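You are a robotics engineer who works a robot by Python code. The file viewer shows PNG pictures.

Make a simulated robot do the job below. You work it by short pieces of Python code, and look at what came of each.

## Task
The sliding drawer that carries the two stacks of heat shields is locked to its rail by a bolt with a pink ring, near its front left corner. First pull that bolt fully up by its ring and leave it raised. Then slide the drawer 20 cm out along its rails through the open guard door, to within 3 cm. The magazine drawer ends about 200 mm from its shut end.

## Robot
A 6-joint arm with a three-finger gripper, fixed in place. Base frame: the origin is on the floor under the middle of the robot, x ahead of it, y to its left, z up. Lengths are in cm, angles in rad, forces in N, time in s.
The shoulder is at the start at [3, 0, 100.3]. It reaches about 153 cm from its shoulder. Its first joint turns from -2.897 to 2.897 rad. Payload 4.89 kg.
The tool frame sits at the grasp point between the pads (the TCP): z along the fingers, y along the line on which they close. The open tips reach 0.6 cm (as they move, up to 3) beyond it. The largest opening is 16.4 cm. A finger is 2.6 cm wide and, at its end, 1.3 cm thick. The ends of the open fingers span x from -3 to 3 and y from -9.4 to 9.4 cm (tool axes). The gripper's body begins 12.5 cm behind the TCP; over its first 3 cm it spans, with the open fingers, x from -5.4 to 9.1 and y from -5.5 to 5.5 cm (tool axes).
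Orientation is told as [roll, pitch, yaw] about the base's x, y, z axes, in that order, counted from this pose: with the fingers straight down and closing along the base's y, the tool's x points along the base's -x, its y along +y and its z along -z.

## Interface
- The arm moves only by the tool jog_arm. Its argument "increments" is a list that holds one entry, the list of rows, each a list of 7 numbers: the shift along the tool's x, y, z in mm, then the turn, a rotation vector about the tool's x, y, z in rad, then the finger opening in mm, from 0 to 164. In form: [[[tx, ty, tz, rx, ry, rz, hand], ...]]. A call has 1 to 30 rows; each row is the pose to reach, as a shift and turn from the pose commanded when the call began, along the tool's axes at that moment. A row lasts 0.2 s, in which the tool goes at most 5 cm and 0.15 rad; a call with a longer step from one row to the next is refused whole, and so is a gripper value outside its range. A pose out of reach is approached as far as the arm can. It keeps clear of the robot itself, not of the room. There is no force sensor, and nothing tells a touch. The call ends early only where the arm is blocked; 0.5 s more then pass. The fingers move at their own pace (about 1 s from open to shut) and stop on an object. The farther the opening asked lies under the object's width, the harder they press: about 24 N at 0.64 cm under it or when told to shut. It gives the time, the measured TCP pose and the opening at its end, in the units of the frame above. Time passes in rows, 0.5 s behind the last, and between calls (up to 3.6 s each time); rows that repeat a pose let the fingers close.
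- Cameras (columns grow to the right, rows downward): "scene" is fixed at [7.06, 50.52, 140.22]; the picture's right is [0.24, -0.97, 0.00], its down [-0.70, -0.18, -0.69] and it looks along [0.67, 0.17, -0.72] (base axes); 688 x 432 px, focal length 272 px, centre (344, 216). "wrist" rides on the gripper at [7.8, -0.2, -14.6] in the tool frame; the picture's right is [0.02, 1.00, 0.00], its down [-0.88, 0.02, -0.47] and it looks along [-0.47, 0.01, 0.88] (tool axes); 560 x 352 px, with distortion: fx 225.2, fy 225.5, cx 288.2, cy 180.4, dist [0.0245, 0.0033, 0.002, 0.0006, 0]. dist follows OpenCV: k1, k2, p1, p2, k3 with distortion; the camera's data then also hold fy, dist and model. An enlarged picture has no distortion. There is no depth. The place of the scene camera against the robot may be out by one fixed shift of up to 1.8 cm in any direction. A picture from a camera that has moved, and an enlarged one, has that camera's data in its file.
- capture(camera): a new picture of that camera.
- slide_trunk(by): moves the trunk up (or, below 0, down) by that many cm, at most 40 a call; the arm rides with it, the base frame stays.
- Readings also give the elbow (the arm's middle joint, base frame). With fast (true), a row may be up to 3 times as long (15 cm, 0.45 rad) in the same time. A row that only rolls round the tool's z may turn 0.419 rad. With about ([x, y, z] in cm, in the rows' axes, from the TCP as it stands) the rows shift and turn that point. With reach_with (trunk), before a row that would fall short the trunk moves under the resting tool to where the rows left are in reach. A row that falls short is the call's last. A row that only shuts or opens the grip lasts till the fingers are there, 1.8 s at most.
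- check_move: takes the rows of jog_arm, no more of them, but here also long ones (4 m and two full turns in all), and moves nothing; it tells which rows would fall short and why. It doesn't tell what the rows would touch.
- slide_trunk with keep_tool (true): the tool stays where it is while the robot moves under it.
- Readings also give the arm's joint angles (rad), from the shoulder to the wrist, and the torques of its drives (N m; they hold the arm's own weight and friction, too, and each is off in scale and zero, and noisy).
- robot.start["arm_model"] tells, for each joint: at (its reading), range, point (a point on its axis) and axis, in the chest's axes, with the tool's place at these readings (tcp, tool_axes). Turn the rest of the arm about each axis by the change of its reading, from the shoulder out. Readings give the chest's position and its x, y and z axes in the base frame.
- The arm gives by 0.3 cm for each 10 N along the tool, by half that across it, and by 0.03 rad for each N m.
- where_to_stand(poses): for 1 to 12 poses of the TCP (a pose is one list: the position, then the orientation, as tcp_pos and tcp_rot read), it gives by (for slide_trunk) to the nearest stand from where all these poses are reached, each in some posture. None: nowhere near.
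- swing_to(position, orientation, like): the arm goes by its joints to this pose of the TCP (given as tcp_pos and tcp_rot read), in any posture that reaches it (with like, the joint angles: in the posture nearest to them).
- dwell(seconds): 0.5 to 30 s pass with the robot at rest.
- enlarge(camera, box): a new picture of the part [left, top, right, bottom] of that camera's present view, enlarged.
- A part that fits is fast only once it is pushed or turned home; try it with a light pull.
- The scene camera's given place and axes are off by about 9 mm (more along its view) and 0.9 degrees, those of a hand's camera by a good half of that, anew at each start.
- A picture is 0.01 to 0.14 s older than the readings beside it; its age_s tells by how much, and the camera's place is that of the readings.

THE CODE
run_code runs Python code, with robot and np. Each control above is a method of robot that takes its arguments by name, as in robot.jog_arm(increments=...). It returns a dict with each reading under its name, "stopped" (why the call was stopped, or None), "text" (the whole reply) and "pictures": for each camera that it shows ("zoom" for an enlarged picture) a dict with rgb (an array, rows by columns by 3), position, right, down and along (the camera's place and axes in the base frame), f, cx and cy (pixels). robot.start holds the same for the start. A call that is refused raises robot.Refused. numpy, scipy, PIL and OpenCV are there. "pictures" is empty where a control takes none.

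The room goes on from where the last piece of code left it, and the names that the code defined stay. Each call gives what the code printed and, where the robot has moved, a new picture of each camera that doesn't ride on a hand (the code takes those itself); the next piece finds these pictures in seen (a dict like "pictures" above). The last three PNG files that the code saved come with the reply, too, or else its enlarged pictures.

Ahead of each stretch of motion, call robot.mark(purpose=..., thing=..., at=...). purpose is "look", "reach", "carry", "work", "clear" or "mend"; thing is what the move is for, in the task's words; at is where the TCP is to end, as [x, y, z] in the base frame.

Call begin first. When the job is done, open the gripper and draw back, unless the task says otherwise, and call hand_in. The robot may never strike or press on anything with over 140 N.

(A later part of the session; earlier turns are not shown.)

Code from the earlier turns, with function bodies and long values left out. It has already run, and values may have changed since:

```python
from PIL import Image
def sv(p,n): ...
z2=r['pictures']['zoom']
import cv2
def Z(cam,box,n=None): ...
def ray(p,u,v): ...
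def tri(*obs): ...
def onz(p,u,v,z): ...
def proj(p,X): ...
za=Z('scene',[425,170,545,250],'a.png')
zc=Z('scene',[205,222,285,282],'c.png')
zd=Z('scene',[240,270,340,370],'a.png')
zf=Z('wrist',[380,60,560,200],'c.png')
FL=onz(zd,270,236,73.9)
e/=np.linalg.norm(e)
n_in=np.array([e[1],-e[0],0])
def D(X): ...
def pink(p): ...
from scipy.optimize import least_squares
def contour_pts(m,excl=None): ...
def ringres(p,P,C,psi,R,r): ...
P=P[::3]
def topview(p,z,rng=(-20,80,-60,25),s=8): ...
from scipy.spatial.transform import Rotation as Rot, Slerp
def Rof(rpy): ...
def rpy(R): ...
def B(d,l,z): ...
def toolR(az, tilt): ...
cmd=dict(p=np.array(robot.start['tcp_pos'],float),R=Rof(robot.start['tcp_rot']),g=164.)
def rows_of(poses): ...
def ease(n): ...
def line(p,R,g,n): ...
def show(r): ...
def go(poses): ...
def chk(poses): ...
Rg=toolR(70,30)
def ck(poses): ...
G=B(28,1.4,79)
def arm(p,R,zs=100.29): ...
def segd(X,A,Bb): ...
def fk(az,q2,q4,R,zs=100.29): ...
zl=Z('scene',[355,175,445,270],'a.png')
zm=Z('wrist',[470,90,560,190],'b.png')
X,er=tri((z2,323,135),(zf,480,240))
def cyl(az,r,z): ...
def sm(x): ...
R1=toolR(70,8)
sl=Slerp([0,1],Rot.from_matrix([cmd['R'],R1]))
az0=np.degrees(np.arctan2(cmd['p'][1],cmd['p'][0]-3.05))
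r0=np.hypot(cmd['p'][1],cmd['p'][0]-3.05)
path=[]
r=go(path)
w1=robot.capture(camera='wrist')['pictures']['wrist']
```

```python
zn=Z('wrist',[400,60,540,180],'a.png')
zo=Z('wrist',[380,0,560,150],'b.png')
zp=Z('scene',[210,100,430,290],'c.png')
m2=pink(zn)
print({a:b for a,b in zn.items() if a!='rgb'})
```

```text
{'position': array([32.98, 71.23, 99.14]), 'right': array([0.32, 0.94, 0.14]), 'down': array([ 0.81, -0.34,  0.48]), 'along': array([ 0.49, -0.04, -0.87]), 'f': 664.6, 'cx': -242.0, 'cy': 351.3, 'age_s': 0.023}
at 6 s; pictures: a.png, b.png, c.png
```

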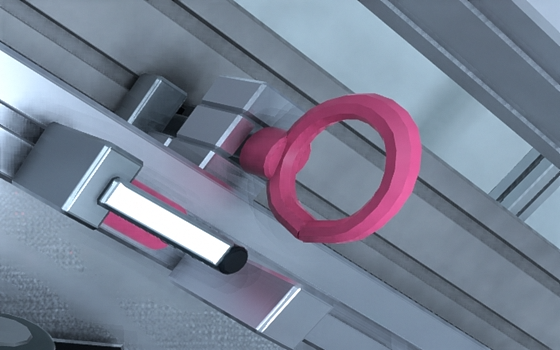

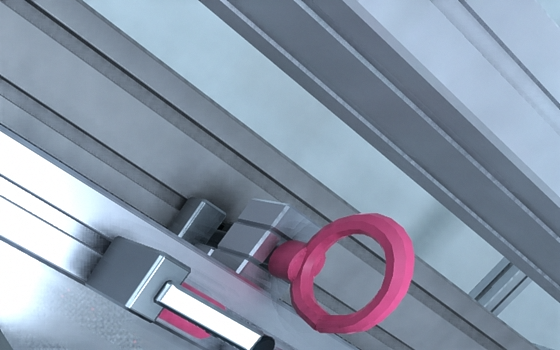

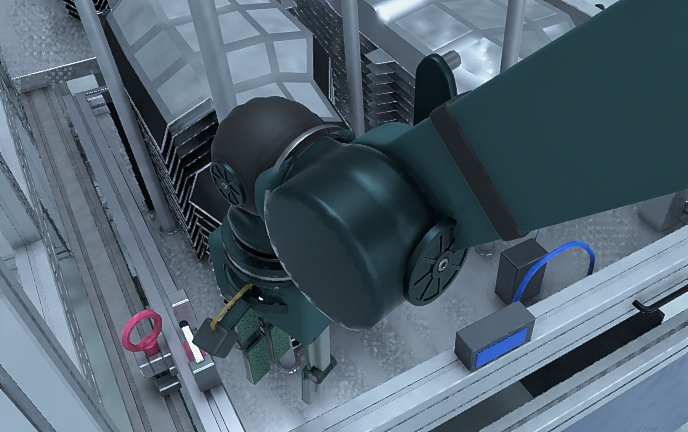

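```python
pm=np.array(r['tcp_pos']);Rm=Rof(r['tcp_rot']);a=arm(pm,Rm)
u=np.array([np.cos(a['az']),np.sin(a['az']),0]);lat=np.array([-u[1],u[0],0])
im=zp['rgb'].copy()
def dot(im,p,X,c,rad=3): q=proj(p,X);cv2.circle(im,(int(round(q[0])),int(round(q[1]))),rad,c,-1)
dot(im,zp,a['W'],(255,0,0));dot(im,zp,a['F'],(255,255,0));dot(im,zp,pm,(255,0,255));dot(im,zp,w1['position'],(0,255,255))
for t in (-10,-5,5,10): dot(im,zp,a['F']+t*lat,(0,255,0),2);dot(im,zp,a['W']+t*lat,(255,128,0),2)
for t in (5,10,15,20): dot(im,zp,a['W']+t*Rm[:,2],(255,0,0),2)
Image.fromarray(im).resize((1376,864),Image.LANCZOS).save('a.png')
m2=pink(zn);m2[:,:262]=0;m2[260:]=0
P2=contour_pts(m2,lambda u_,v_:(u_<315 and 120<v_<185))[::3]
f=lambda x: np.r_[ringres(zc,P,x[:3],x[3],x[4],x[5]),ringres(zn,P2,x[:3],x[3],x[4],x[5])]
s=least_squares(f,[47.3,95.5,75,-0.35,2.5,0.5],loss='soft_l1',f_scale=0.1);print(s.x,np.degrees(s.x[3]),np.sqrt(np.mean(s.fun**2)),D(s.x[:3]))
f=lambda x: ringres(zn,P2,x[:3],x[3],2.5,x[4])
s=least_squares(f,[47.3,95.5,75,-0.35,0.5],loss='soft_l1',f_scale=0.1);print(s.x,np.degrees(s.x[3]),np.sqrt(np.mean(s.fun**2)),D(s.x[:3]))
for z in (55,60,65,70,75): print(z,[D(onz(zo,u_,v_,z)) for u_,v_ in [(200,0),(560,310),(345,0),(560,205),(395,0)]])
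print('corner',tri((zd,236,154),(w1,312.5,32.5)),FL+5.6*n_in)
```

```text
[47.27 95.35 75.16 -0.35  2.54  0.47] -20.03933894879158 0.33249373501081053 [28.37  1.59 75.16]
[45.85 91.83 77.97 -0.13  0.4 ] -7.582598023596334 0.1885615285631736 [24.85  0.16 77.97]
55 [array([23.89, 14.63, 55.  ]), array([78.15, 12.97, 55.  ]), array([34.18, 19.76, 55.  ]), array([66.95, 19.11, 55.  ]), array([37.89, 21.6 , 55.  ])]
60 [array([21.31, 12.42, 60.  ]), array([69.42, 10.95, 60.  ]), array([30.43, 16.97, 60.  ]), array([59.49, 16.4 , 60.  ]), array([33.72, 18.61, 60.  ])]
65 [array([18.73, 10.22, 65.  ]), array([60.69,  8.93, 65.  ]), array([26.69, 14.18, 65.  ]), array([52.03, 13.68, 65.  ]), array([29.55, 15.61, 65.  ])]
70 [array([16.14,  8.01, 70.  ]), array([51.96,  6.91, 70.  ]), array([22.94, 11.39, 70.  ]), array([44.57, 10.97, 70.  ]), array([25.38, 12.61, 70.  ])]
75 [array([13.56,  5.8 , 75.  ]), array([43.23,  4.89, 75.  ]), array([19.19,  8.6 , 75.  ]), array([37.11,  8.25, 75.  ]), array([21.22,  9.61, 75.  ])]
corner (array([32.9 , 77.64, 73.68]), [0.26, 0.26]) [32.61 77.85 73.9 ]
at 6 s; pictures: a.png
```

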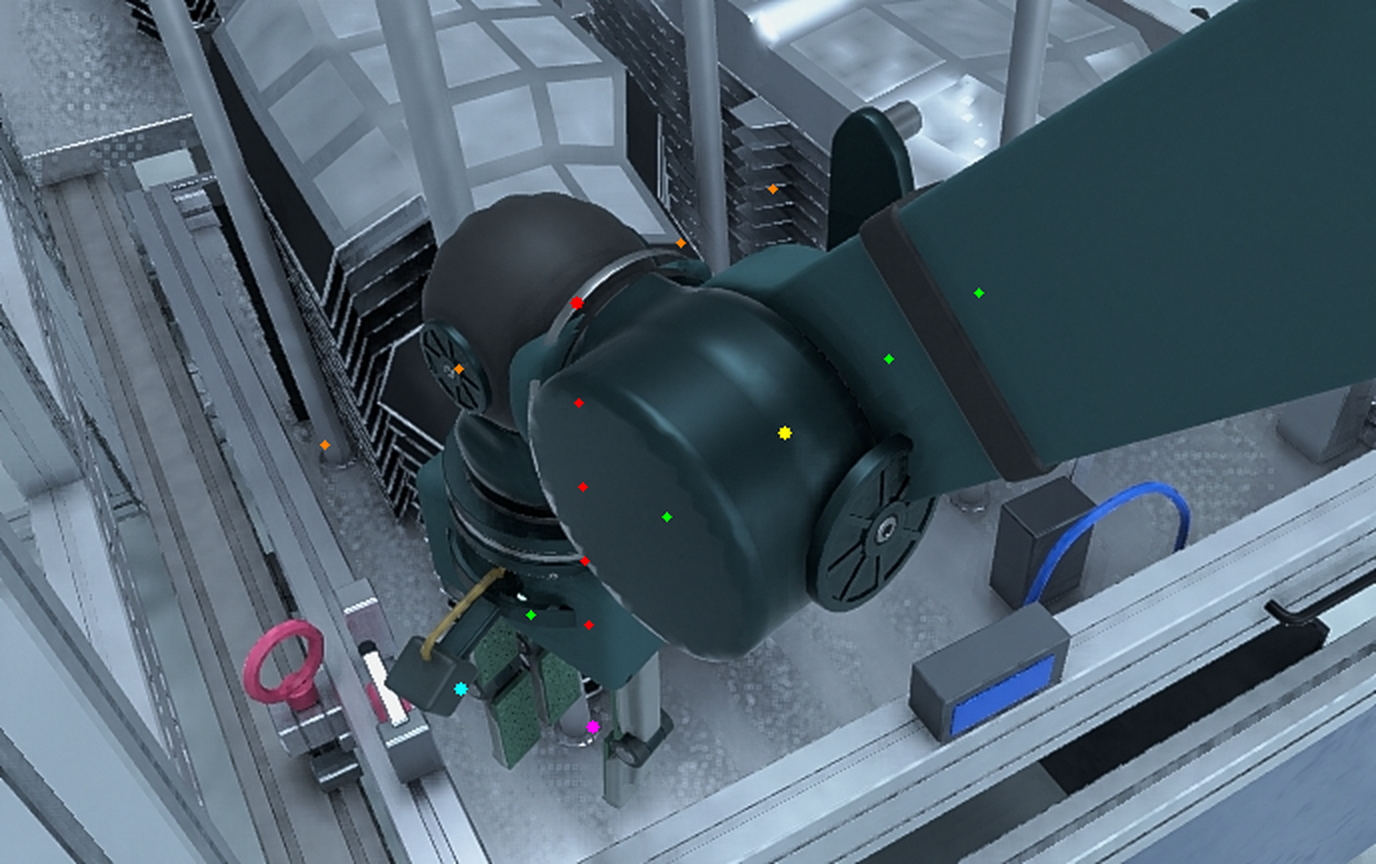

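```python
A=zn['rgb'].astype(float)
print(A[150,405],A[235,340],A[110,370],A[180,282],A[170,340],A[290,270])
def pink2(p): 
    A=p['rgb'].astype(float);return (A[...,0]-A[...,1]>32)&(A[...,0]-A[...,2]>12)
m2=pink2(zn);m2[:,:262]=0;m2[250:]=0
Image.fromarray((m2*255).astype(np.uint8)).save('a.png')
P2=contour_pts(m2,lambda u_,v_:(u_<315 and 115<v_<190))[::3]
f=lambda x: np.r_[ringres(zc,P,x[:3],x[3],x[4],x[5]),ringres(zn,P2,x[:3],x[3],x[4],x[5])]
s=least_squares(f,[47.3,95.5,75,-0.35,2.5,0.5],loss='soft_l1',f_scale=0.1);print(s.x,np.degrees(s.x[3]),np.sqrt(np.mean(s.fun**2)),D(s.x[:3]))
C0=onz(zn,345,168,75.3)
f=lambda x: ringres(zn,P2,x[:3],x[3],2.52,x[4])
s=least_squares(f,[*C0,-0.35,0.5],loss='soft_l1',f_scale=0.1);print(s.x,np.degrees(s.x[3]),np.sqrt(np.mean(s.fun**2)),D(s.x[:3]))
print(tri((zn,345,168),(zc,244,169)))
```

```text
[201.  96. 149.] [158.  64. 107.] [144.  59.  98.] [176.  73. 120.] [121. 135. 151.] [101.  92. 114.]
[47.35 95.44 75.03 -0.34  2.55  0.47] -19.611784470328 0.3250459861872507 [28.49  1.59 75.03]
[48.2  95.2  74.87 -0.35  0.47] -20.13020567954675 0.02553298896831821 [28.91  0.82 74.87]
(array([48.47, 96.45, 73.8 ]), [0.34, 0.34])
at 6 s; pictures: a.png
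```

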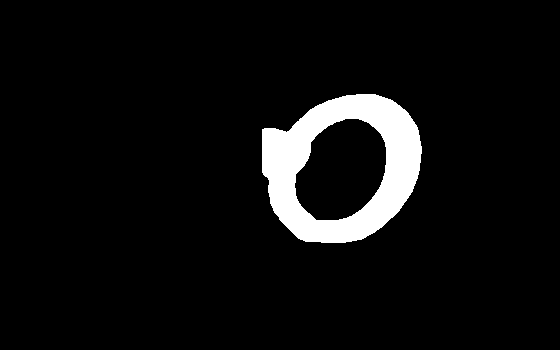

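```python
def boxpts(x,y,z,n=6):
    return np.array(np.meshgrid(np.linspace(*x,n),np.linspace(*y,n),np.linspace(*z,n))).reshape(3,-1).T
GP=np.vstack([boxpts((-5.4,5.4),(-5.5,5.5),(-24,-12.5)),boxpts((5,11),(-2.3,2.3),(-19,-13)),boxpts((-3,3),(-5.5,5.5),(-12.5,-2.5)),boxpts((-3,3),(-4,4),(-2.5,3))])
off=np.array([0.5,-0.2,0])
def clear(p,R):
    X=p+GP@R.T; a=arm(p,R); u=np.array([np.cos(a['az']),np.sin(a['az']),0]);lat=np.array([-u[1],u[0],0])
    extra=[a['F']+(a['E']-a['F'])*t+s_*6.5*lat for t in np.linspace(-.1,.6,15) for s_ in (-1,1)]+[a['W']+5.5*np.array([np.cos(t),np.sin(t),0]) for t in np.linspace(0,6.28,16)]
    X=np.vstack([X,extra])-off; d=(X-FL)@n_in;l=(X-FL)@e
    rod=np.hypot(d-18.7,l+13.8).min()-1.4
    post=np.hypot(np.maximum(np.maximum(d-0,-5-d),0),np.maximum(4.4-l,0)).min()
    wall=(10.5-l[d>0]).min() if (d>0).any() else 99
    low=(X[:,2]<93)&(d>20); st=(l[low]+np.interp(d[low],[20,32,60],[13,9.5,8])).min() if low.any() else 99
    return np.round([rod,post,wall,st,a['q2']],2)
T=np.array([48.2,95.2,77.4]);tg=27;Rg=toolR(70,tg)
PRE=T-9.5*Rg[:,2]
azp=np.degrees(np.arctan2(PRE[1],PRE[0]-3.05));rp=np.hypot(PRE[1],PRE[0]-3.05)
path=[]
for s in ease(11):
    s=min(s,1)
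    path.append((cyl(61.5+(azp-61.5)*sm(s/0.75),80.5+(rp-80.5)*s,85+(PRE[2]-85)*s),toolR(70,8+(tg-8)*s),50+(40-50)*s))
print(clear(cmd['p'],cmd['R']))
for p,R,g in path+[(T-1.6*Rg[:,2],Rg,40),(T-1.6*Rg[:,2]+[0,0,4],Rg,40)]: print(D(p),clear(p,R))
print(ck(path+[(T-1.6*Rg[:,2],Rg,40)])['text'])
```

```text
[ 5.31  5.51 11.06 99.    0.48]
[  7.58 -10.99  85.04] [ 4.55  5.6  10.84 99.    0.49]
[  8.94 -10.37  85.1 ] [ 3.48  5.59 10.34 99.    0.5 ]
[10.61 -9.33 85.18] [ 2.35  5.32  9.47 99.    0.51]
[12.51 -7.89 85.28] [ 1.8   4.77  8.21 99.    0.53]
[14.53 -6.18 85.38] [ 2.4   4.28  6.71 99.    0.55]
[16.62 -4.48 85.48] [3.1  4.72 5.23 7.36 0.57]
[18.74 -3.13 85.59] [3.48 5.95 4.09 7.74 0.59]
[20.82 -2.31 85.68] [3.38 6.95 3.46 7.63 0.61]
[22.62 -1.72 85.76] [3.2  7.02 3.02 7.46 0.63]
[24.02 -1.25 85.82] [3.07 7.05 2.68 7.35 0.64]
[24.97 -0.94 85.86] [2.95 7.13 2.45 7.23 0.65]
[28.25  0.52 78.83] [2.92 6.73 0.99 4.6  0.77]
[28.25  0.52 82.83] [2.92 6.73 0.99 4.62 0.73]
every row is in reach
at 6 s; pictures: scene
```

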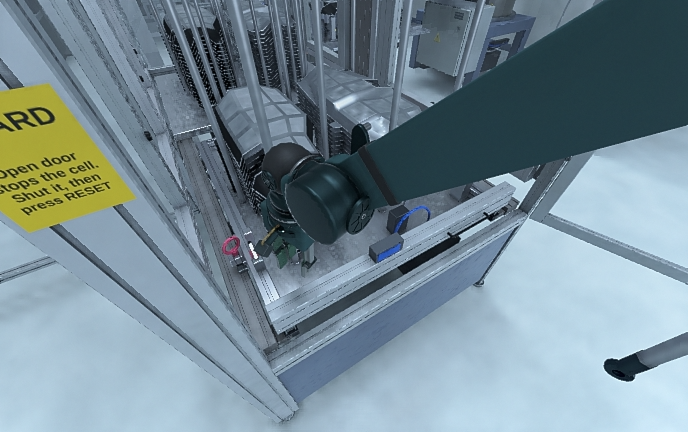

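```python
tg=30;Rg=toolR(70,tg)
PRE=T-9.5*Rg[:,2]
azp=np.degrees(np.arctan2(PRE[1],PRE[0]-3.05));rp=np.hypot(PRE[1],PRE[0]-3.05)
path=[]
for s in ease(12):
    s=min(s,1)
    path.append((cyl(61.5+(azp-61.5)*sm(s/0.58),80.5+(rp-80.5)*s,85+(PRE[2]-85)*s-0.6*np.sin(np.pi*s)),toolR(70,8+(tg-8)*s),50+(40-50)*s))
cl=np.array([clear(p,R) for p,R,g in path]);print(cl.min(0))
t=ck(path+[(T-1.6*Rg[:,2],Rg,40)])['text'];print(t)
if 'every row' in t and cl.min(0)[:4].min()>2:
    robot.mark(purpose='reach',thing='pink ring of the bolt',at=[float(x) for x in T-1.6*Rg[:,2]])
    r=go(path)
    w2=robot.capture(camera='wrist')['pictures']['wrist']
    Image.fromarray(w2['rgb']).resize((1120,704),Image.LANCZOS).save('w.png')
    q=proj(w2,T-[0,0,2.5]);print(q)
    zq=Z('wrist',[int(q[0]-80),int(q[1]-50),int(q[0]+80),int(q[1]+50)],'a.png')
    zr=Z('scene',[160,150,350,300],'b.png')
```

```text
[2.58 3.28 2.89 7.16 0.49]
every row is in reach
{'stopped': None, 'time_s': 8.6, 'tcp_pos': [46.47, 90.59, 85.4], 'tcp_rot': [0.524, -0.004, -0.347], 'finger_gap': 4.0, 'joint angles': [-1.107, 0.635, 0.0, 2.307, 0.061, 1.051, 1.438], 'joint torques': [-1.0, -54.36, 0.62, -28.12, -0.33, -1.89, -0.02], 'elbow': [18.73, 31.7, 148.06]}
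D [24.39 -1.14 85.4 ]
err [-0.11 -0.15 -0.23] [-0.001, -0.0039, 0.0021]
[279.74 133.52]
at 9 s; pictures: scene, w.png, a.png, b.png
```

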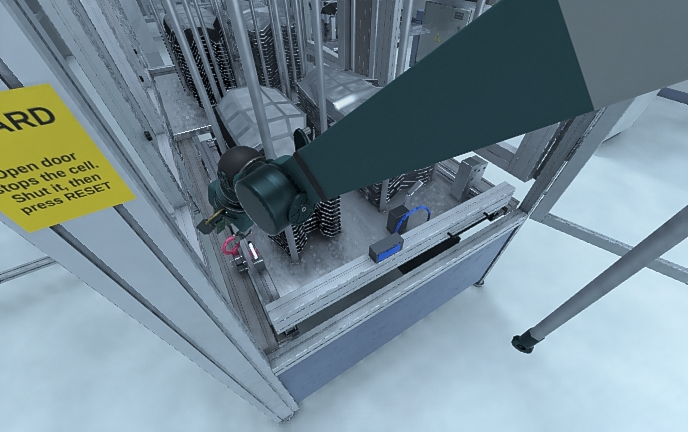

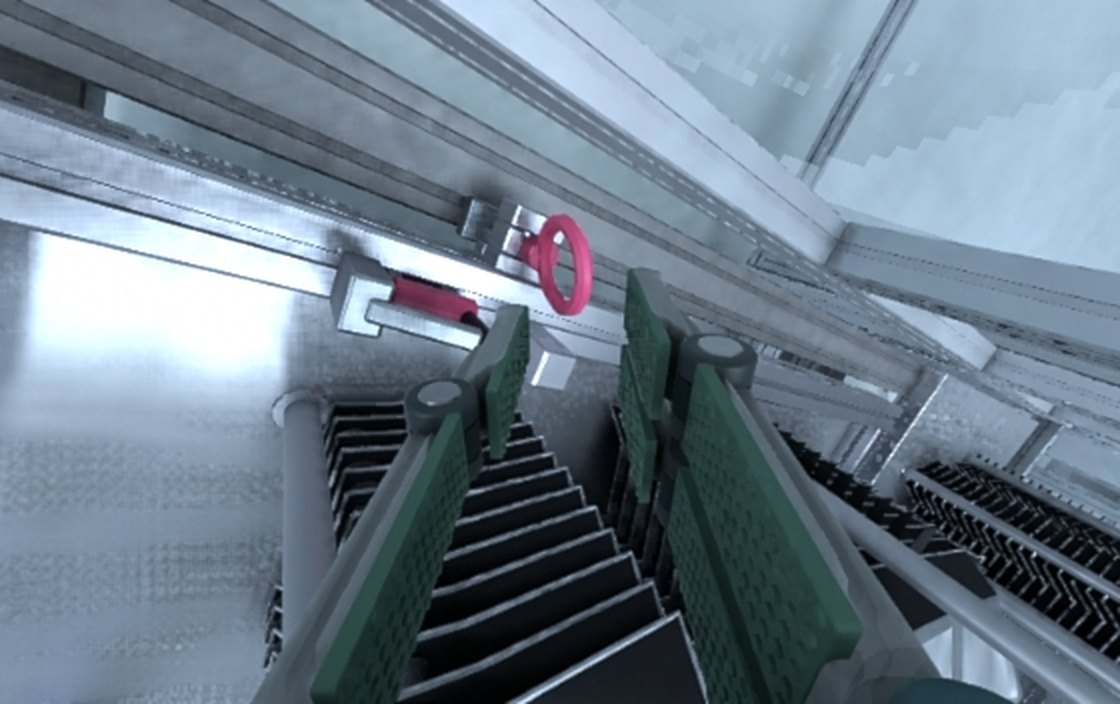

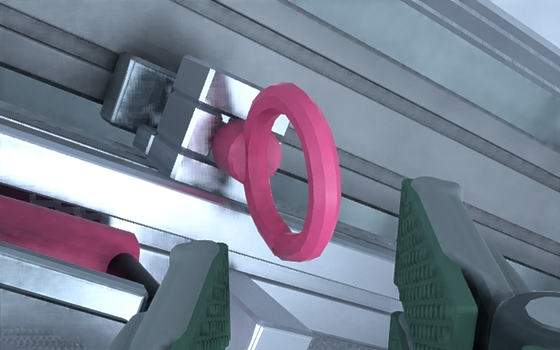

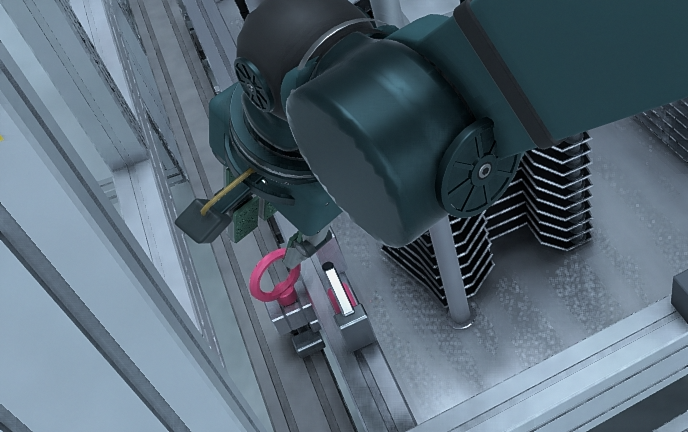

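```python
m3=pink2(zq);m3[:,:225]=0
P3=contour_pts(m3,lambda u_,v_:(u_<290 and 105<v_<192))[::3]
f=lambda x: np.r_[ringres(zq,P3,x[:3],x[3],x[4],x[5]),ringres(zn,P2,x[:3],x[3],x[4],x[5])]
s=least_squares(f,[48.2,95.2,74.9,-0.35,2.5,0.47],loss='soft_l1',f_scale=0.1);print(s.x,np.degrees(s.x[3]),np.sqrt(np.mean(s.fun**2)),D(s.x[:3]))
xx=s.x
for RR in (2.4,2.5,2.6):
    f=lambda x: ringres(zq,P3,x[:3],x[3],RR,x[4])
    s=least_squares(f,[*onz(zq,293,170,75),-0.35,0.47],loss='soft_l1',f_scale=0.1);print(RR,s.x,np.degrees(s.x[3]),np.sqrt(np.mean(s.fun**2)),D(s.x[:3]))
pm=np.array(r['tcp_pos']);Rm=Rof(r['tcp_rot'])
print('top in tool',Rm.T@(xx[:3]+[0,0,xx[4]]-pm))
# fingertip corners on planes x=const in tool frame
def ontool(p,u,v,ax,val):
    o,d=ray(p,u,v);o=Rm.T@(o-pm);d=Rm.T@d;return o+d*(val-o[ax])/d[ax]
print(ontool(zq,227,243,0,1.3),ontool(zq,402,178,0,3.0),ontool(zq,227,243,1,-2),ontool(zq,402,178,1,2),ontool(zq,395,280,1,2),ontool(zq,390,312,1,2))
print('lever tip',tri((zn,234,259),(zc,376,146)), 'housing',tri((zn,267,84),(zq,210,68)))
```

```text
[48.39 95.5  74.57 -0.35  2.54  0.48] -20.264529236683334 0.027072663924122584 [29.26  0.89 74.57]
2.4 [47.81 95.05 75.74 -0.36  0.46] -20.524378331620834 0.024512993477190125 [28.53  0.98 75.74]
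2.5 [48.28 95.41 74.81 -0.36  0.48] -20.5246044508772 0.025535314245319553 [29.12  0.9  74.81]
2.6 [48.75 95.78 73.88 -0.36  0.5 ] -20.524844793978772 0.026557807274356457 [29.71  0.82 73.88]
top in tool [-0.1   0.42  9.81]
[ 1.3 -1.9  1.9] [3.   1.85 1.45] [ 0.93 -2.    2.86] [2.62 2.   2.73] [0.19 2.   2.57] [-0.91  2.    3.08]
lever tip (array([49.94, 90.52, 75.32]), [0.34, 0.34]) housing (array([45.27, 95.56, 70.59]), [0.02, 0.02])
at 9 s; pictures: none, as the robot has not moved
```

```python
Gp=cmd['p']+Rg@np.array([0.1,0.4,8.4])
print(clear(Gp,Rg))
robot.mark(purpose='reach',thing='pink ring of the bolt',at=[float(x) for x in Gp])
path=line(Gp,Rg,30,7)+[(Gp,Rg,30),(Gp,Rg,0)]
r=go(path)
w3=robot.capture(camera='wrist')['pictures']['wrist']
Image.fromarray(w3['rgb']).resize((1120,704),Image.LANCZOS).save('w.png')
zq3=Z('wrist',[200,90,360,220],'a.png')
zr3=Z('scene',[190,200,290,290],'b.png')
rg=r
```

```text
[2.97 6.74 0.96 4.68 0.77]
{'stopped': None, 'time_s': 11.1, 'tcp_pos': [47.94, 94.7, 78.67], 'tcp_rot': [0.515, 0.002, -0.357], 'finger_gap': 1.24, 'joint angles': [-1.114, 0.771, 0.0, 2.349, 0.058, 1.059, 1.456], 'joint torques': [-0.73, -56.04, 0.64, -32.18, -0.11, -4.97, -0.43], 'elbow': [21.49, 37.41, 142.49]}
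D [28.37  0.65 78.67]
err [-0.1  -0.34  0.12] [-0.0074, 0.0048, -0.0079]
at 11 s; pictures: scene, w.png, a.png, b.png
```

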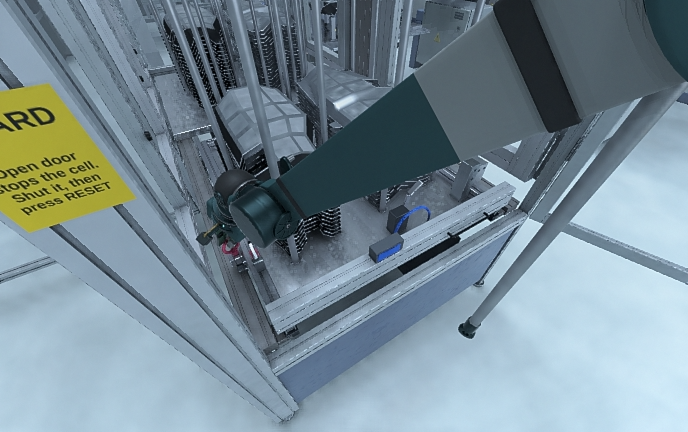

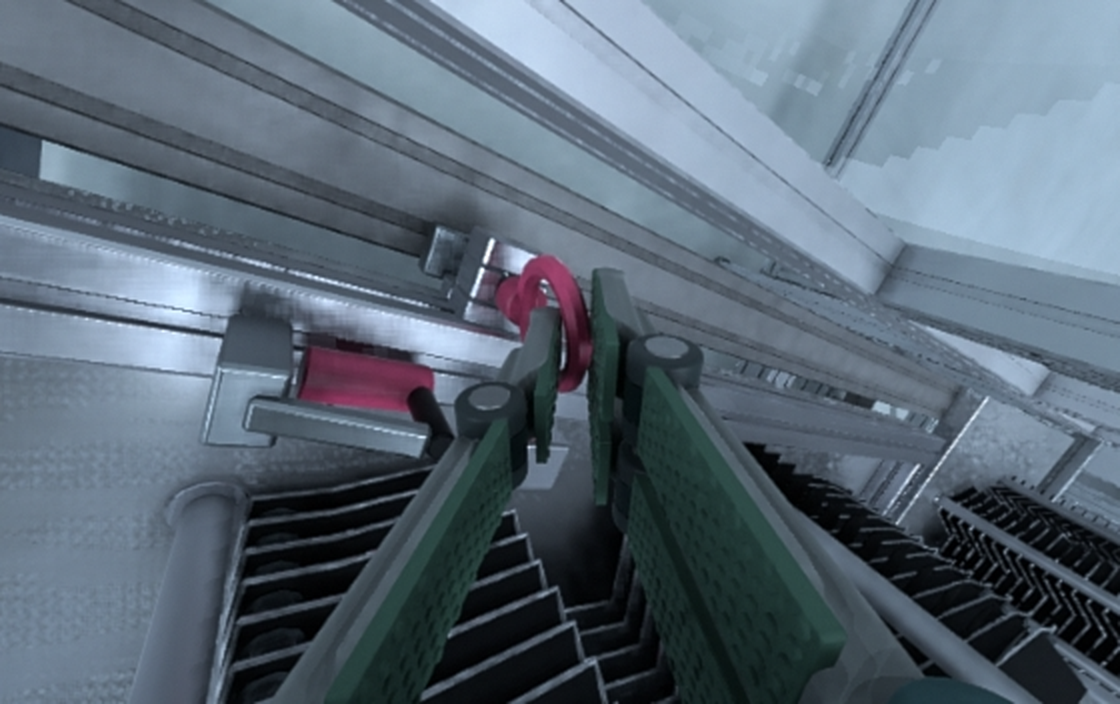

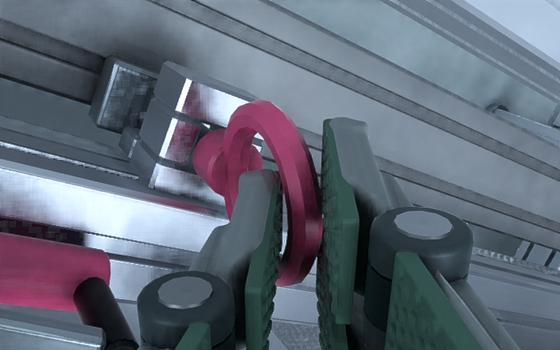

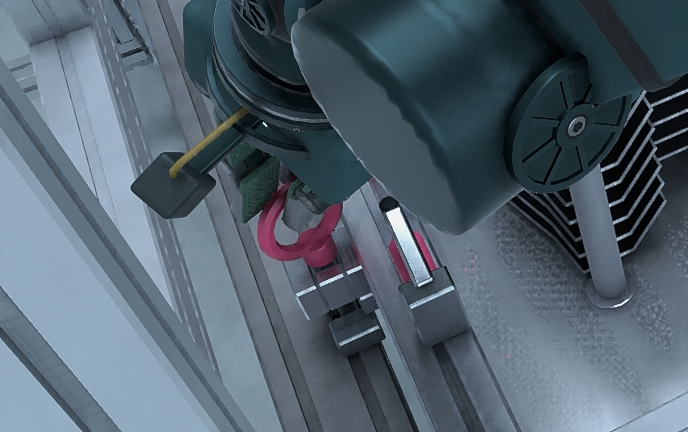

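```python
robot.mark(purpose='work',thing='bolt with the pink ring',at=[float(x) for x in Gp+[0,0,3]])
cmd['g']=0
r=go(line(Gp+[0,0,2.0],Rg,0,4))
zq4=Z('wrist',[200,90,360,220],'a.png')
zr4=Z('scene',[190,200,290,290],'b.png')
```

```text
{'stopped': None, 'time_s': 12.2, 'tcp_pos': [47.97, 94.78, 80.37], 'tcp_rot': [0.514, 0.004, -0.358], 'finger_gap': 1.24, 'joint angles': [-1.114, 0.75, 0.0, 2.321, 0.058, 1.061, 1.457], 'joint torques': [-1.58, -54.59, 0.7, -31.29, -0.36, -5.1, -0.48], 'elbow': [20.69, 36.16, 143.63]}
D [28.45  0.69 80.37]
err [-0.07 -0.26 -0.18] [-0.0076, 0.0071, -0.0089]
at 12 s; pictures: scene, a.png, b.png
```

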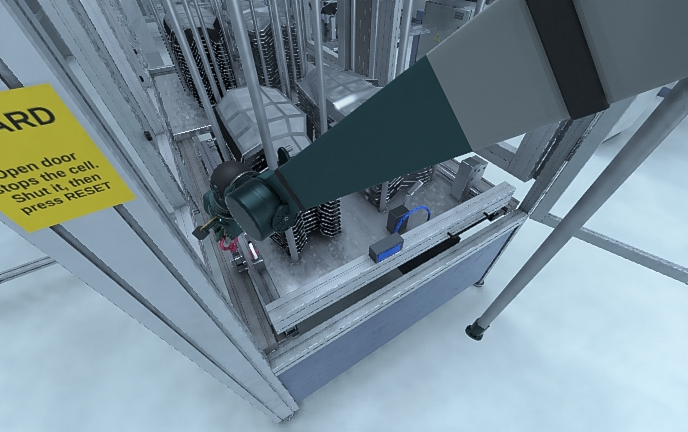

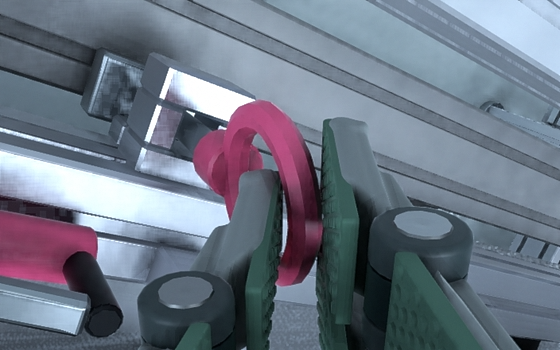

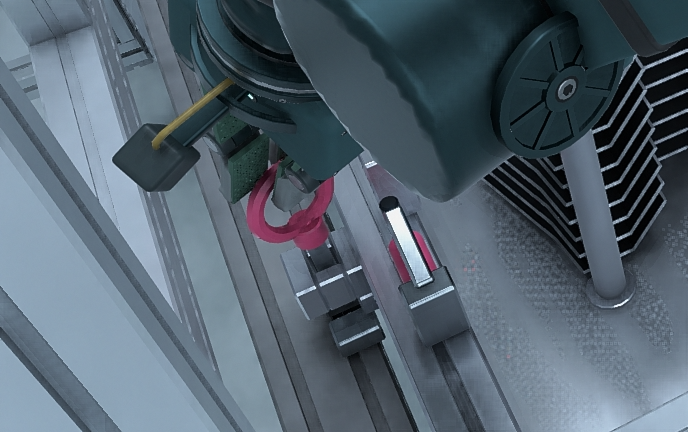

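```python
zprev=r['tcp_pos'][2];h=2.0
while h<5.5:
    h+=0.9
    r=go(line(Gp+[0,0,h],Rg,0,2))
    dz=r['tcp_pos'][2]-zprev;zprev=r['tcp_pos'][2]
    print('h',h,'dz',dz)
    wq=robot.enlarge(camera='wrist',box=[200,90,360,220])['pictures']['zoom']
    mk=lambda p:(lambda m_:(np.nonzero(m_[:,200:330].any(1))[0].min()))(pink2(p))
    print('ring edge row',mk(zq3),mk(wq))
    if dz<0.7 or abs(int(mk(wq))-int(mk(zq3)))>3 or r['stopped']: break
sv(wq,'a.png')
zr5=Z('scene',[190,200,290,290],'b.png')
```

```text
{'stopped': None, 'time_s': 13.0, 'tcp_pos': [47.92, 94.84, 81.38], 'tcp_rot': [0.513, 0.001, -0.359], 'finger_gap': 1.24, 'joint angles': [-1.114, 0.74, 0.0, 2.309, 0.058, 1.059, 1.459], 'joint torques': [-2.37, -54.55, 0.66, -30.61, -0.35, -4.37, -0.44], 'elbow': [20.58, 36.05, 144.28]}
D [28.46  0.76 81.38]
err [-0.12 -0.2  -0.07] [-0.0096, 0.0046, -0.0099]
h 2.9 dz 1.009999999999991
ring edge row 101 101
{'stopped': None, 'time_s': 13.5, 'tcp_pos': [48.02, 94.73, 81.5], 'tcp_rot': [0.505, 0.005, -0.357], 'finger_gap': 1.24, 'joint angles': [-1.114, 0.737, 0.0, 2.302, 0.059, 1.066, 1.457], 'joint torques': [-2.46, -61.46, 0.54, -43.41, 0.31, -10.19, -0.49], 'elbow': [20.61, 35.64, 144.15]}
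D [28.45  0.62 81.5 ]
err [-0.02 -0.31 -0.85] [-0.0157, 0.0111, -0.0079]
h 3.8 dz 0.12000000000000455
ring edge row 101 101
at 14 s; pictures: scene, a.png, b.png
```

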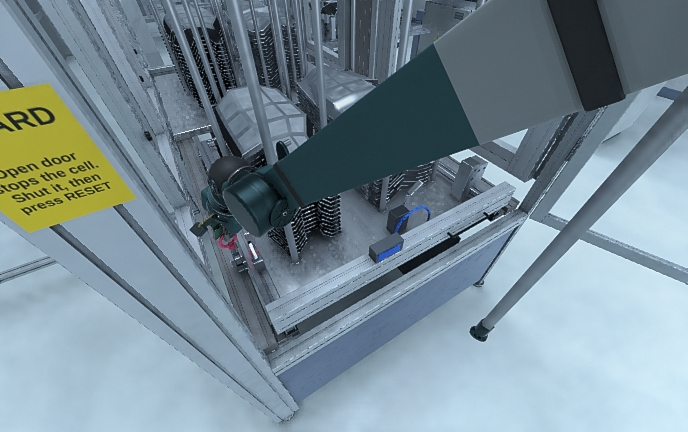

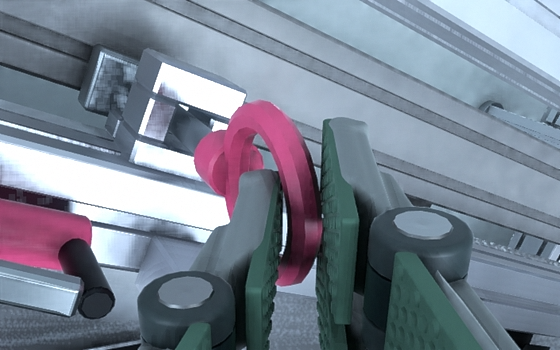

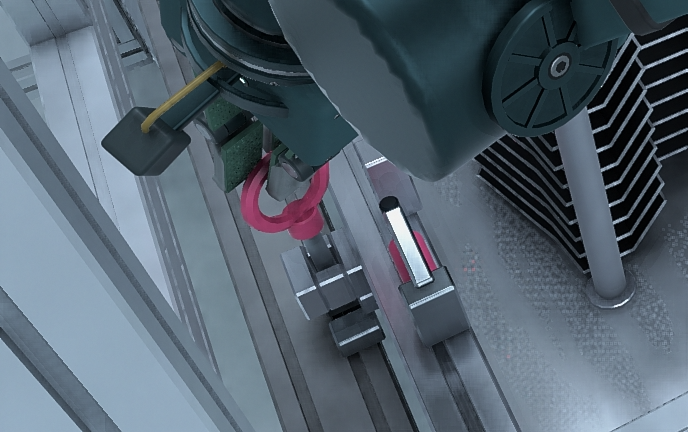

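```python
U=Gp+[0,0,3.15]
OUT=PRE+[0,0,1.5]+np.array([-0.1,0.1,0])
robot.mark(purpose='clear',thing='bolt with the pink ring',at=[float(x) for x in OUT])
path=[(U,Rg,0),(U,Rg,32)]
for s in ease(6): path.append((U+(OUT-U)*min(s,1),Rg,32+6*s))
print(clear(OUT,Rg),Rg.T@(OUT-U))
r=go(path)
w6=robot.capture(camera='wrist')['pictures']['wrist']
q=proj(w6,[48.35,95.45,77]);zq6=Z('wrist',[int(q[0]-80),int(q[1]-50),int(q[0]+80),int(q[1]+50)],'a.png')
zr6=Z('scene',[190,200,290,290],'b.png')
m6=pink2(zq6);Image.fromarray((m6*255).astype(np.uint8)).save('c.png')
```

```text
[3.08 7.19 2.75 7.3  0.62] [ 0.03 -1.17 -6.94]
{'stopped': None, 'time_s': 16.4, 'tcp_pos': [46.34, 90.57, 86.9], 'tcp_rot': [0.523, -0.003, -0.349], 'finger_gap': 4.06, 'joint angles': [-1.11, 0.62, 0.0, 2.288, 0.059, 1.049, 1.442], 'joint torques': [-0.62, -53.78, 0.78, -28.51, -0.29, -1.85, -0.07], 'elbow': [18.56, 30.76, 148.61]}
D [24.29 -1.06 86.9 ]
err [-0.14 -0.27 -0.23] [-0.0016, -0.0026, 0.0001]
at 16 s; pictures: scene, a.png, b.png, c.png
```

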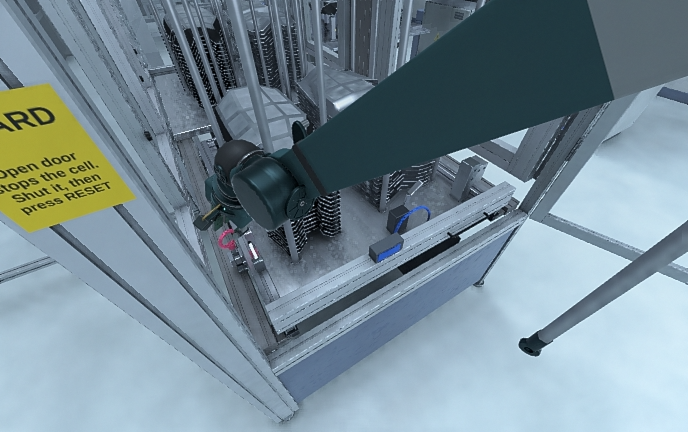

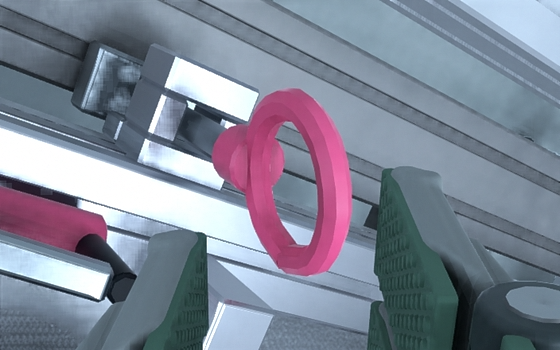

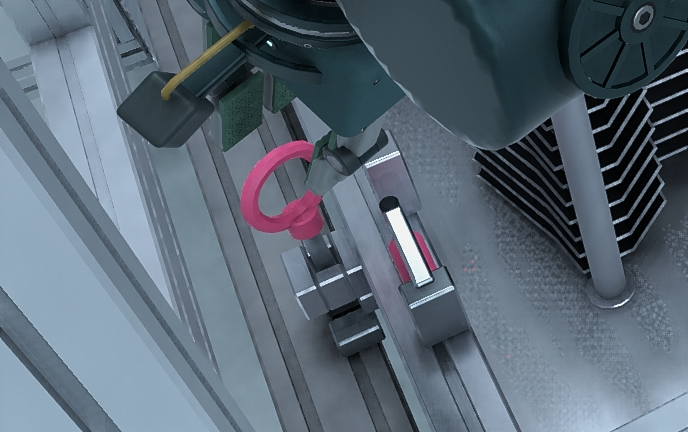

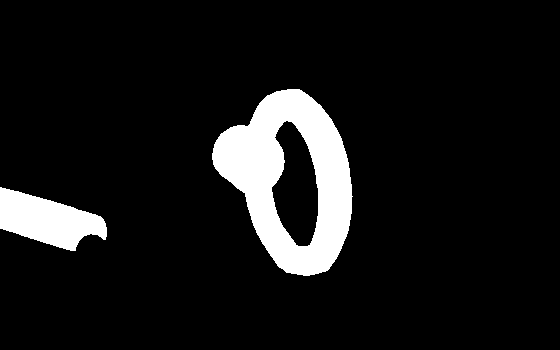

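```python
def plane_of(p,a_,b_):
    o,d1=ray(p,*a_);_,d2=ray(p,*b_);n=np.cross(d1,d2);return o,n/np.linalg.norm(n)
def darkline(p,a_,b_,hw=9,thr=60):
    g=p['rgb'].astype(float).mean(2);a_=np.array(a_,float);b_=np.array(b_,float);t=(b_-a_)/np.linalg.norm(b_-a_);n=np.array([-t[1],t[0]]);out=[];ws=[]
    from scipy.ndimage import map_coordinates
    for s_ in np.linspace(0,1,15):
        c=a_+(b_-a_)*s_;k=np.arange(-hw,hw+.01,.25);v=map_coordinates(g,[c[1]+k*n[1],c[0]+k*n[0]],order=1);i=np.nonzero(v<thr)[0]
        if len(i): out.append(c+n*(k[i[0]]+k[i[-1]])/2);ws.append(k[i[-1]]-k[i[0]])
    out=np.array(out);c=out.mean(0);d=np.linalg.svd(out-c)[2][0];L=np.linalg.norm(b_-a_)/2
    return c-d*L,c+d*L,np.median(ws)
a1=darkline(za,(200,345),(340,265),14,70);print(a1)
a2=darkline(zf,(75,245),(225,135),11,55);print(a2)
o1,n1=plane_of(za,a1[0],a1[1]);o2,n2=plane_of(zf,a2[0],a2[1])
dv=np.cross(n1,n2);dv/=np.linalg.norm(dv);mid=(np.array([86.18,17.9,69.53])+[73.19,30.87,69.7])/2
H=np.linalg.solve(np.array([n1,n2,dv]),[n1@o1,n2@o2,dv@mid]);print(H,D(H),D(mid),dv.round(3),np.degrees(np.arctan2(dv[1],dv[0])),'dia',a1[2]/za['f']*((H-o1)@za['along']))
pm=np.array(r['tcp_pos']);Rm=Rof(r['tcp_rot'])
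zt=Z('wrist',[300,120,400,220],'a.png')
for uv in [(391,168),(440,172),(447,195),(470,232),(490,280),(525,295),(560,280)]: print(uv,ontool(zq6,*uv,0,2.65))
```

```text
(array([199.65, 344.39]), array([339.64, 264.36]), np.float64(14.5))
(array([ 75.79, 246.07]), array([226.41, 136.92]), np.float64(11.0))
[78.63 23.45 68.35] [ -1.63 -70.89  68.35] [ -0.23 -71.    69.62] [-0.75  0.65  0.14] 139.07794072464563 dia 0.9398961696271193
(391, 168) [2.65 2.13 2.8 ]
(440, 172) [2.65 3.21 2.57]
(447, 195) [2.65 3.08 0.97]
(470, 232) [ 2.65  3.13 -1.12]
(490, 280) [ 2.65  3.03 -3.22]
(525, 295) [ 2.65  3.45 -3.75]
(560, 280) [ 2.65  4.16 -3.17]
at 16 s; pictures: a.png
```

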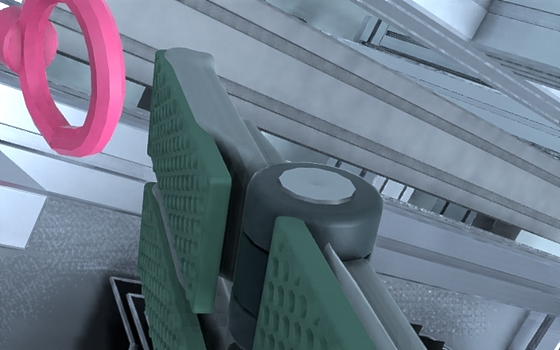

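```python
for p,a_ in ((za,a1),(zf,a2)):
    X=[onz(p,*a_[i],69.6) for i in (0,1)];d=X[0]-X[1];print([D(x) for x in X],np.degrees(np.arctan2(d[1],d[0])))
print('feet',[D(onz(za,*q,69.6)) for q in [(145,341),(341,232)]],[D(onz(zf,*q,69.6)) for q in [(272,134),(61,283)]])
for uv in [(157,50),(213,53),(243,120),(278,185),(356,185),(381,200),(245,185)]: print(uv,ontool(zt,*uv,0,2.65))
```

```text
[array([ -2.11, -64.54,  69.6 ]), array([ -2.23, -77.64,  69.6 ])] 135.5388162949663
[array([ -2.63, -77.31,  69.6 ]), array([ -2.17, -64.37,  69.6 ])] -46.005915907028175
feet [array([ -0.11, -61.86,  69.6 ]), array([ -0.32, -80.18,  69.6 ])] [array([  0.03, -61.86,  69.6 ]), array([ -0.65, -80.1 ,  69.6 ])]
(157, 50) [2.65 1.96 2.73]
(213, 53) [2.65 3.2  2.59]
(243, 120) [ 2.65  3.06 -1.45]
(278, 185) [ 2.65  3.06 -4.07]
(356, 185) [ 2.65  4.25 -4.02]
(381, 200) [ 2.65  4.46 -4.5 ]
(245, 185) [ 2.65  2.56 -4.09]
at 16 s; pictures: none, as the robot has not moved
```

```python
from scipy.interpolate import CubicSpline, PchipInterpolator
for z in (76,78,80,82,84): print(z,D(onz(zl,420,156,z)),D(onz(zl,365,195,z)),D(onz(zm,400,184,z)),D(onz(zm,555,148,z)))
Hc=B(-2.2,-71,69.6);Rh=toolR(45.3,8);HP=Hc-10*Rh[:,2]
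def tocyl(p): return [np.degrees(np.arctan2(p[1],p[0]-3.05)),np.hypot(p[1],p[0]-3.05),p[2]]
WP=np.array([[*tocyl(cmd['p']),70,30,38],[64.3,92,85.7,70,21,36],[63.1,85,85,70,13,34],[60.3,80.3,85,69,8,32],[54,78.3,86.2,66,8,30],[45,75,88,61,8,27],[33,72.8,87.5,53,8,24],[22,74.8,83.2,47,8,22],[*tocyl(HP),45.3,8,20]])
XY=np.array([cyl(*w[:3]) for w in WP]);sa=np.r_[0,np.cumsum(np.linalg.norm(np.diff(XY,axis=0),axis=1))]
sp=PchipInterpolator(sa,WP);print(sa[-1])
n=30;v=np.minimum(np.minimum(np.linspace(0.5,n-.5,n)/3.5,1),1)*np.interp(np.arange(n),[0,7,13,23,29],[.6,.65,1,1,.22]);ss=np.cumsum(v)/v.sum()*sa[-1]
path=[(cyl(*w[:3]),toolR(w[3],w[4]),w[5]) for w in sp(ss)]
print(np.max([np.linalg.norm(a[0]-b[0]) for a,b in zip(path,path[1:])]))
for p,R,g in path: print(D(p),clear(p,R))
Ge=Hc-1.7*Rh[:,2]
print(ck(path[1::2]+[(Ge,Rh,20),(Ge-10*n_in,Rh,20),(Ge-21*n_in,Rh,20)])['text'],ck(path)['text'])
```

```text
76 [  9.91 -55.22  76.  ] [  9.04 -49.21  76.  ] [  8.64 -58.1   76.  ] [ 11.88 -52.36  76.  ]
78 [  8.61 -53.52  78.  ] [  7.77 -47.7   78.  ] [  6.58 -59.21  78.  ] [  9.64 -53.78  78.  ]
80 [  7.31 -51.82  80.  ] [  6.49 -46.18  80.  ] [  4.52 -60.32  80.  ] [  7.4  -55.21  80.  ]
82 [  6.02 -50.12  82.  ] [  5.22 -44.67  82.  ] [  2.46 -61.43  82.  ] [  5.16 -56.63  82.  ]
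84 [  4.72 -48.42  84.  ] [  3.95 -43.15  84.  ] [  0.39 -62.54  84.  ] [  2.92 -58.05  84.  ]
83.05870027969183
3.8136194854496828
[24.27 -1.07 87.06] [3.11 7.2  2.82 7.43 0.62]
[23.36 -1.38 86.88] [3.2  7.12 3.05 7.44 0.61]
[21.83 -1.92 86.58] [3.33 7.09 3.44 7.59 0.6 ]
[19.69 -2.7  86.2 ] [3.49 5.87 4.   7.8  0.58]
[17.54 -3.5  85.86] [3.62 4.49 4.59 7.91 0.56]
[15.4  -4.39 85.56] [3.69 3.35 5.24 7.98 0.55]
[13.28 -5.6  85.26] [ 3.44  3.01  6.2  99.    0.53]
[11.3  -7.02 85.04] [ 3.29  3.48  7.37 99.    0.52]
[ 9.39 -8.71 85.  ] [ 3.65  4.25  8.81 99.    0.5 ]
[  7.58 -11.17  85.  ] [ 4.57  5.76 10.97 99.    0.49]
[  6.74 -13.84  85.03] [ 4.91  7.9  13.51 99.    0.47]
[  6.67 -17.02  85.41] [ 5.88 10.9  16.62 99.    0.46]
[  6.67 -20.66  86.01] [ 7.18 14.42 20.19 99.    0.45]
[  6.24 -24.35  86.6 ] [ 9.02 17.93 23.8  99.    0.43]
[  5.48 -27.96  87.3 ] [11.84 21.37 27.34 99.    0.4 ]
[  4.61 -31.53  87.85] [15.06 24.8  30.83 99.    0.38]
[  3.81 -35.11  88.  ] [18.09 28.27 34.34 99.    0.37]
[  2.88 -38.74  87.95] [21.13 31.81 37.9  99.    0.36]
[  1.84 -42.36  87.84] [23.93 35.37 41.47 99.    0.36]
[  0.8  -45.94  87.68] [26.89 38.89 49.74 99.    0.35]
[ -0.1  -49.43  87.48] [29.87 42.36 53.63 99.    0.35]
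[ -0.82 -52.94  86.89] [32.86 45.85 57.24 99.    0.36]
[ -1.44 -56.5   85.82] [35.95 49.39 60.88 99.    0.39]
[ -2.05 -60.02  84.49] [39.1  52.91 64.49 99.    0.41]
[ -2.61 -62.98  83.3 ] [41.85 54.89 67.52 99.    0.44]
[ -3.04 -65.44  82.27] [44.15 56.31 70.02 99.    0.46]
[ -3.28 -67.48  81.31] [46.03 57.39 72.09 99.    0.48]
[ -3.43 -69.08  80.5 ] [47.5  58.26 73.71 99.    0.5 ]
[ -3.53 -70.25  79.89] [48.58 58.92 74.89 99.    0.51]
[ -3.59 -70.98  79.5 ] [49.26 59.34 78.03 99.    0.52]
every row is in reach every row is in reach
at 16 s; pictures: scene
```

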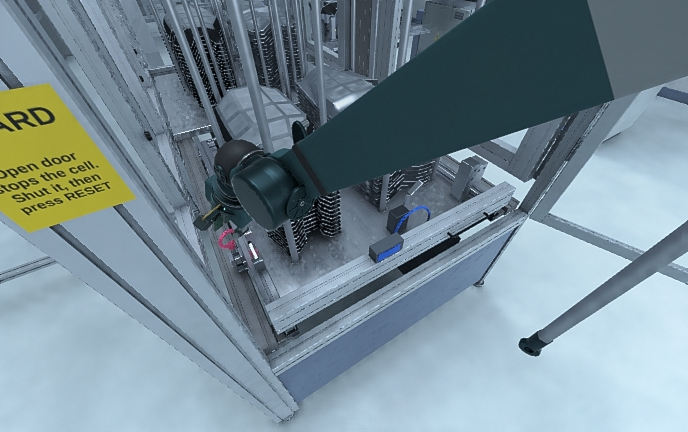

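```python
robot.mark(purpose='reach',thing='handle of the sliding drawer',at=[float(x) for x in Ge])
r=go(path)
w7=robot.capture(camera='wrist')['pictures']['wrist']
Image.fromarray(w7['rgb']).resize((1120,704),Image.LANCZOS).save('w.png')
zu=Z('wrist',[200,20,400,250],'a.png')
zv=Z('scene',[190,200,290,290],'b.png')
```

```text
{'stopped': None, 'time_s': 23.0, 'tcp_pos': [77.38, 21.84, 79.49], 'tcp_rot': [0.143, -0.005, -0.777], 'finger_gap': 2.05, 'joint angles': [-0.258, 0.525, 0.0, 2.468, 0.07, 1.445, 1.03], 'joint torques': [-0.75, -45.74, 0.25, -23.35, -0.22, -0.85, -0.04], 'elbow': [31.52, 7.77, 151.68]}
D [ -3.66 -71.11  79.49]
err [ 0.04 -0.14 -0.01] [-0.0011, -0.0059, 0.0032]
at 23 s; pictures: scene, w.png, a.png, b.png
```

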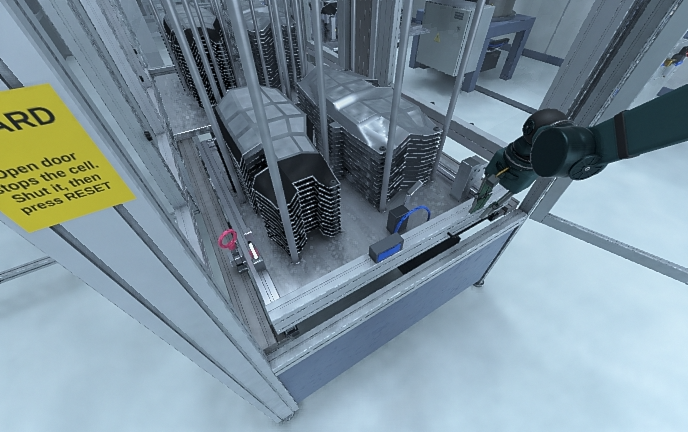

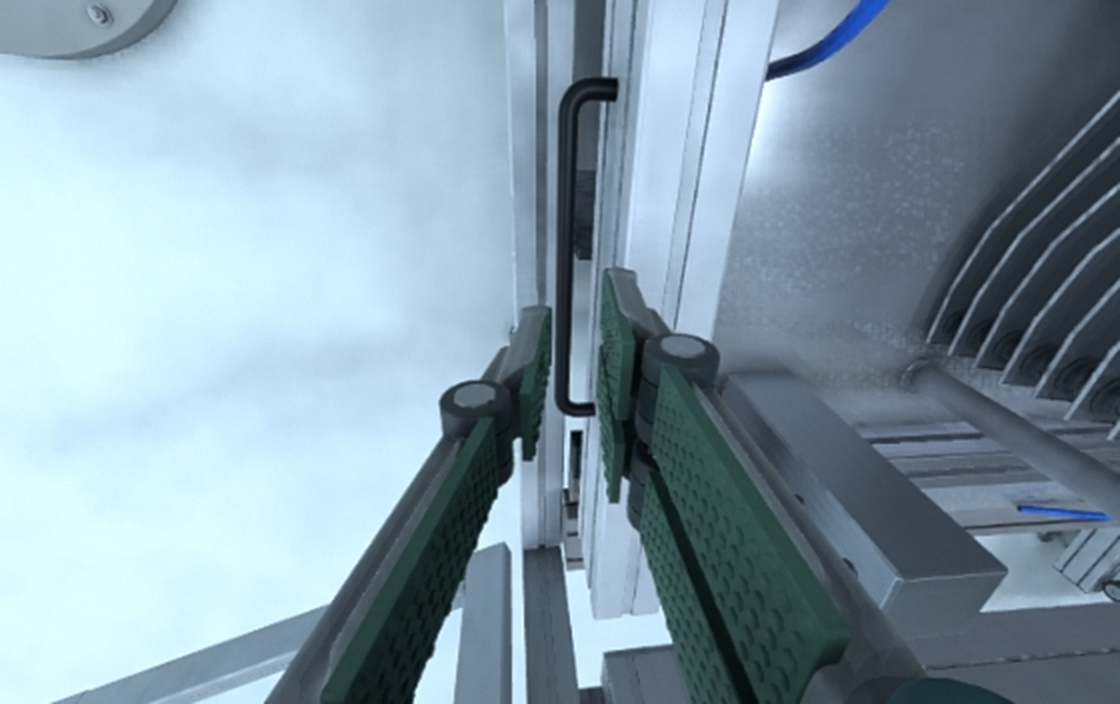

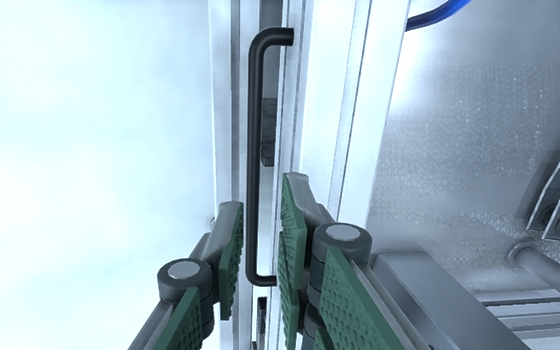

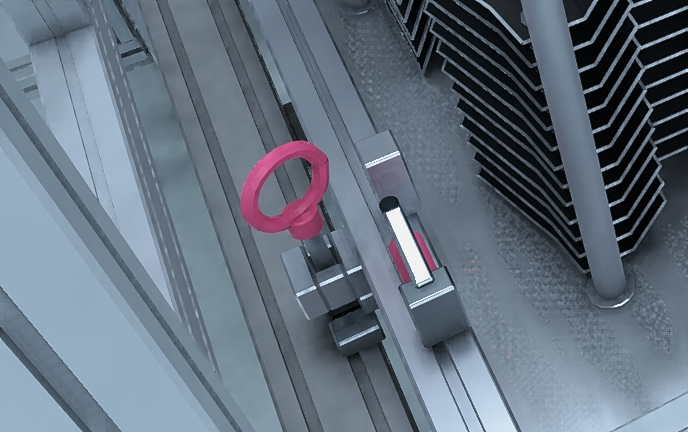

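```python
zw=Z('wrist',[255,25,355,90],'a.png')
zx=Z('wrist',[250,125,350,220],'b.png')
zy=Z('wrist',[250,250,350,320],'c.png')
pm=np.array(r['tcp_pos']);Rm=Rof(r['tcp_rot']);r7=r
print(tri((zu,293,37),(zf,273,136)),tri((zu,277,281),(zf,61,286)))
print(tri((zu,293,37),(za,144,340)),tri((zu,277,281),(za,340,231)))
```

```text
(array([73.1 , 30.09, 70.86]), [0.08, 0.08]) (array([85.91, 17.62, 69.94]), [0.13, 0.13])
(array([73.34, 30.61, 69.33]), [0.25, 0.25]) (array([85.62, 17.99, 70.2 ]), [0.28, 0.28])
at 23 s; pictures: a.png, b.png, c.png
```

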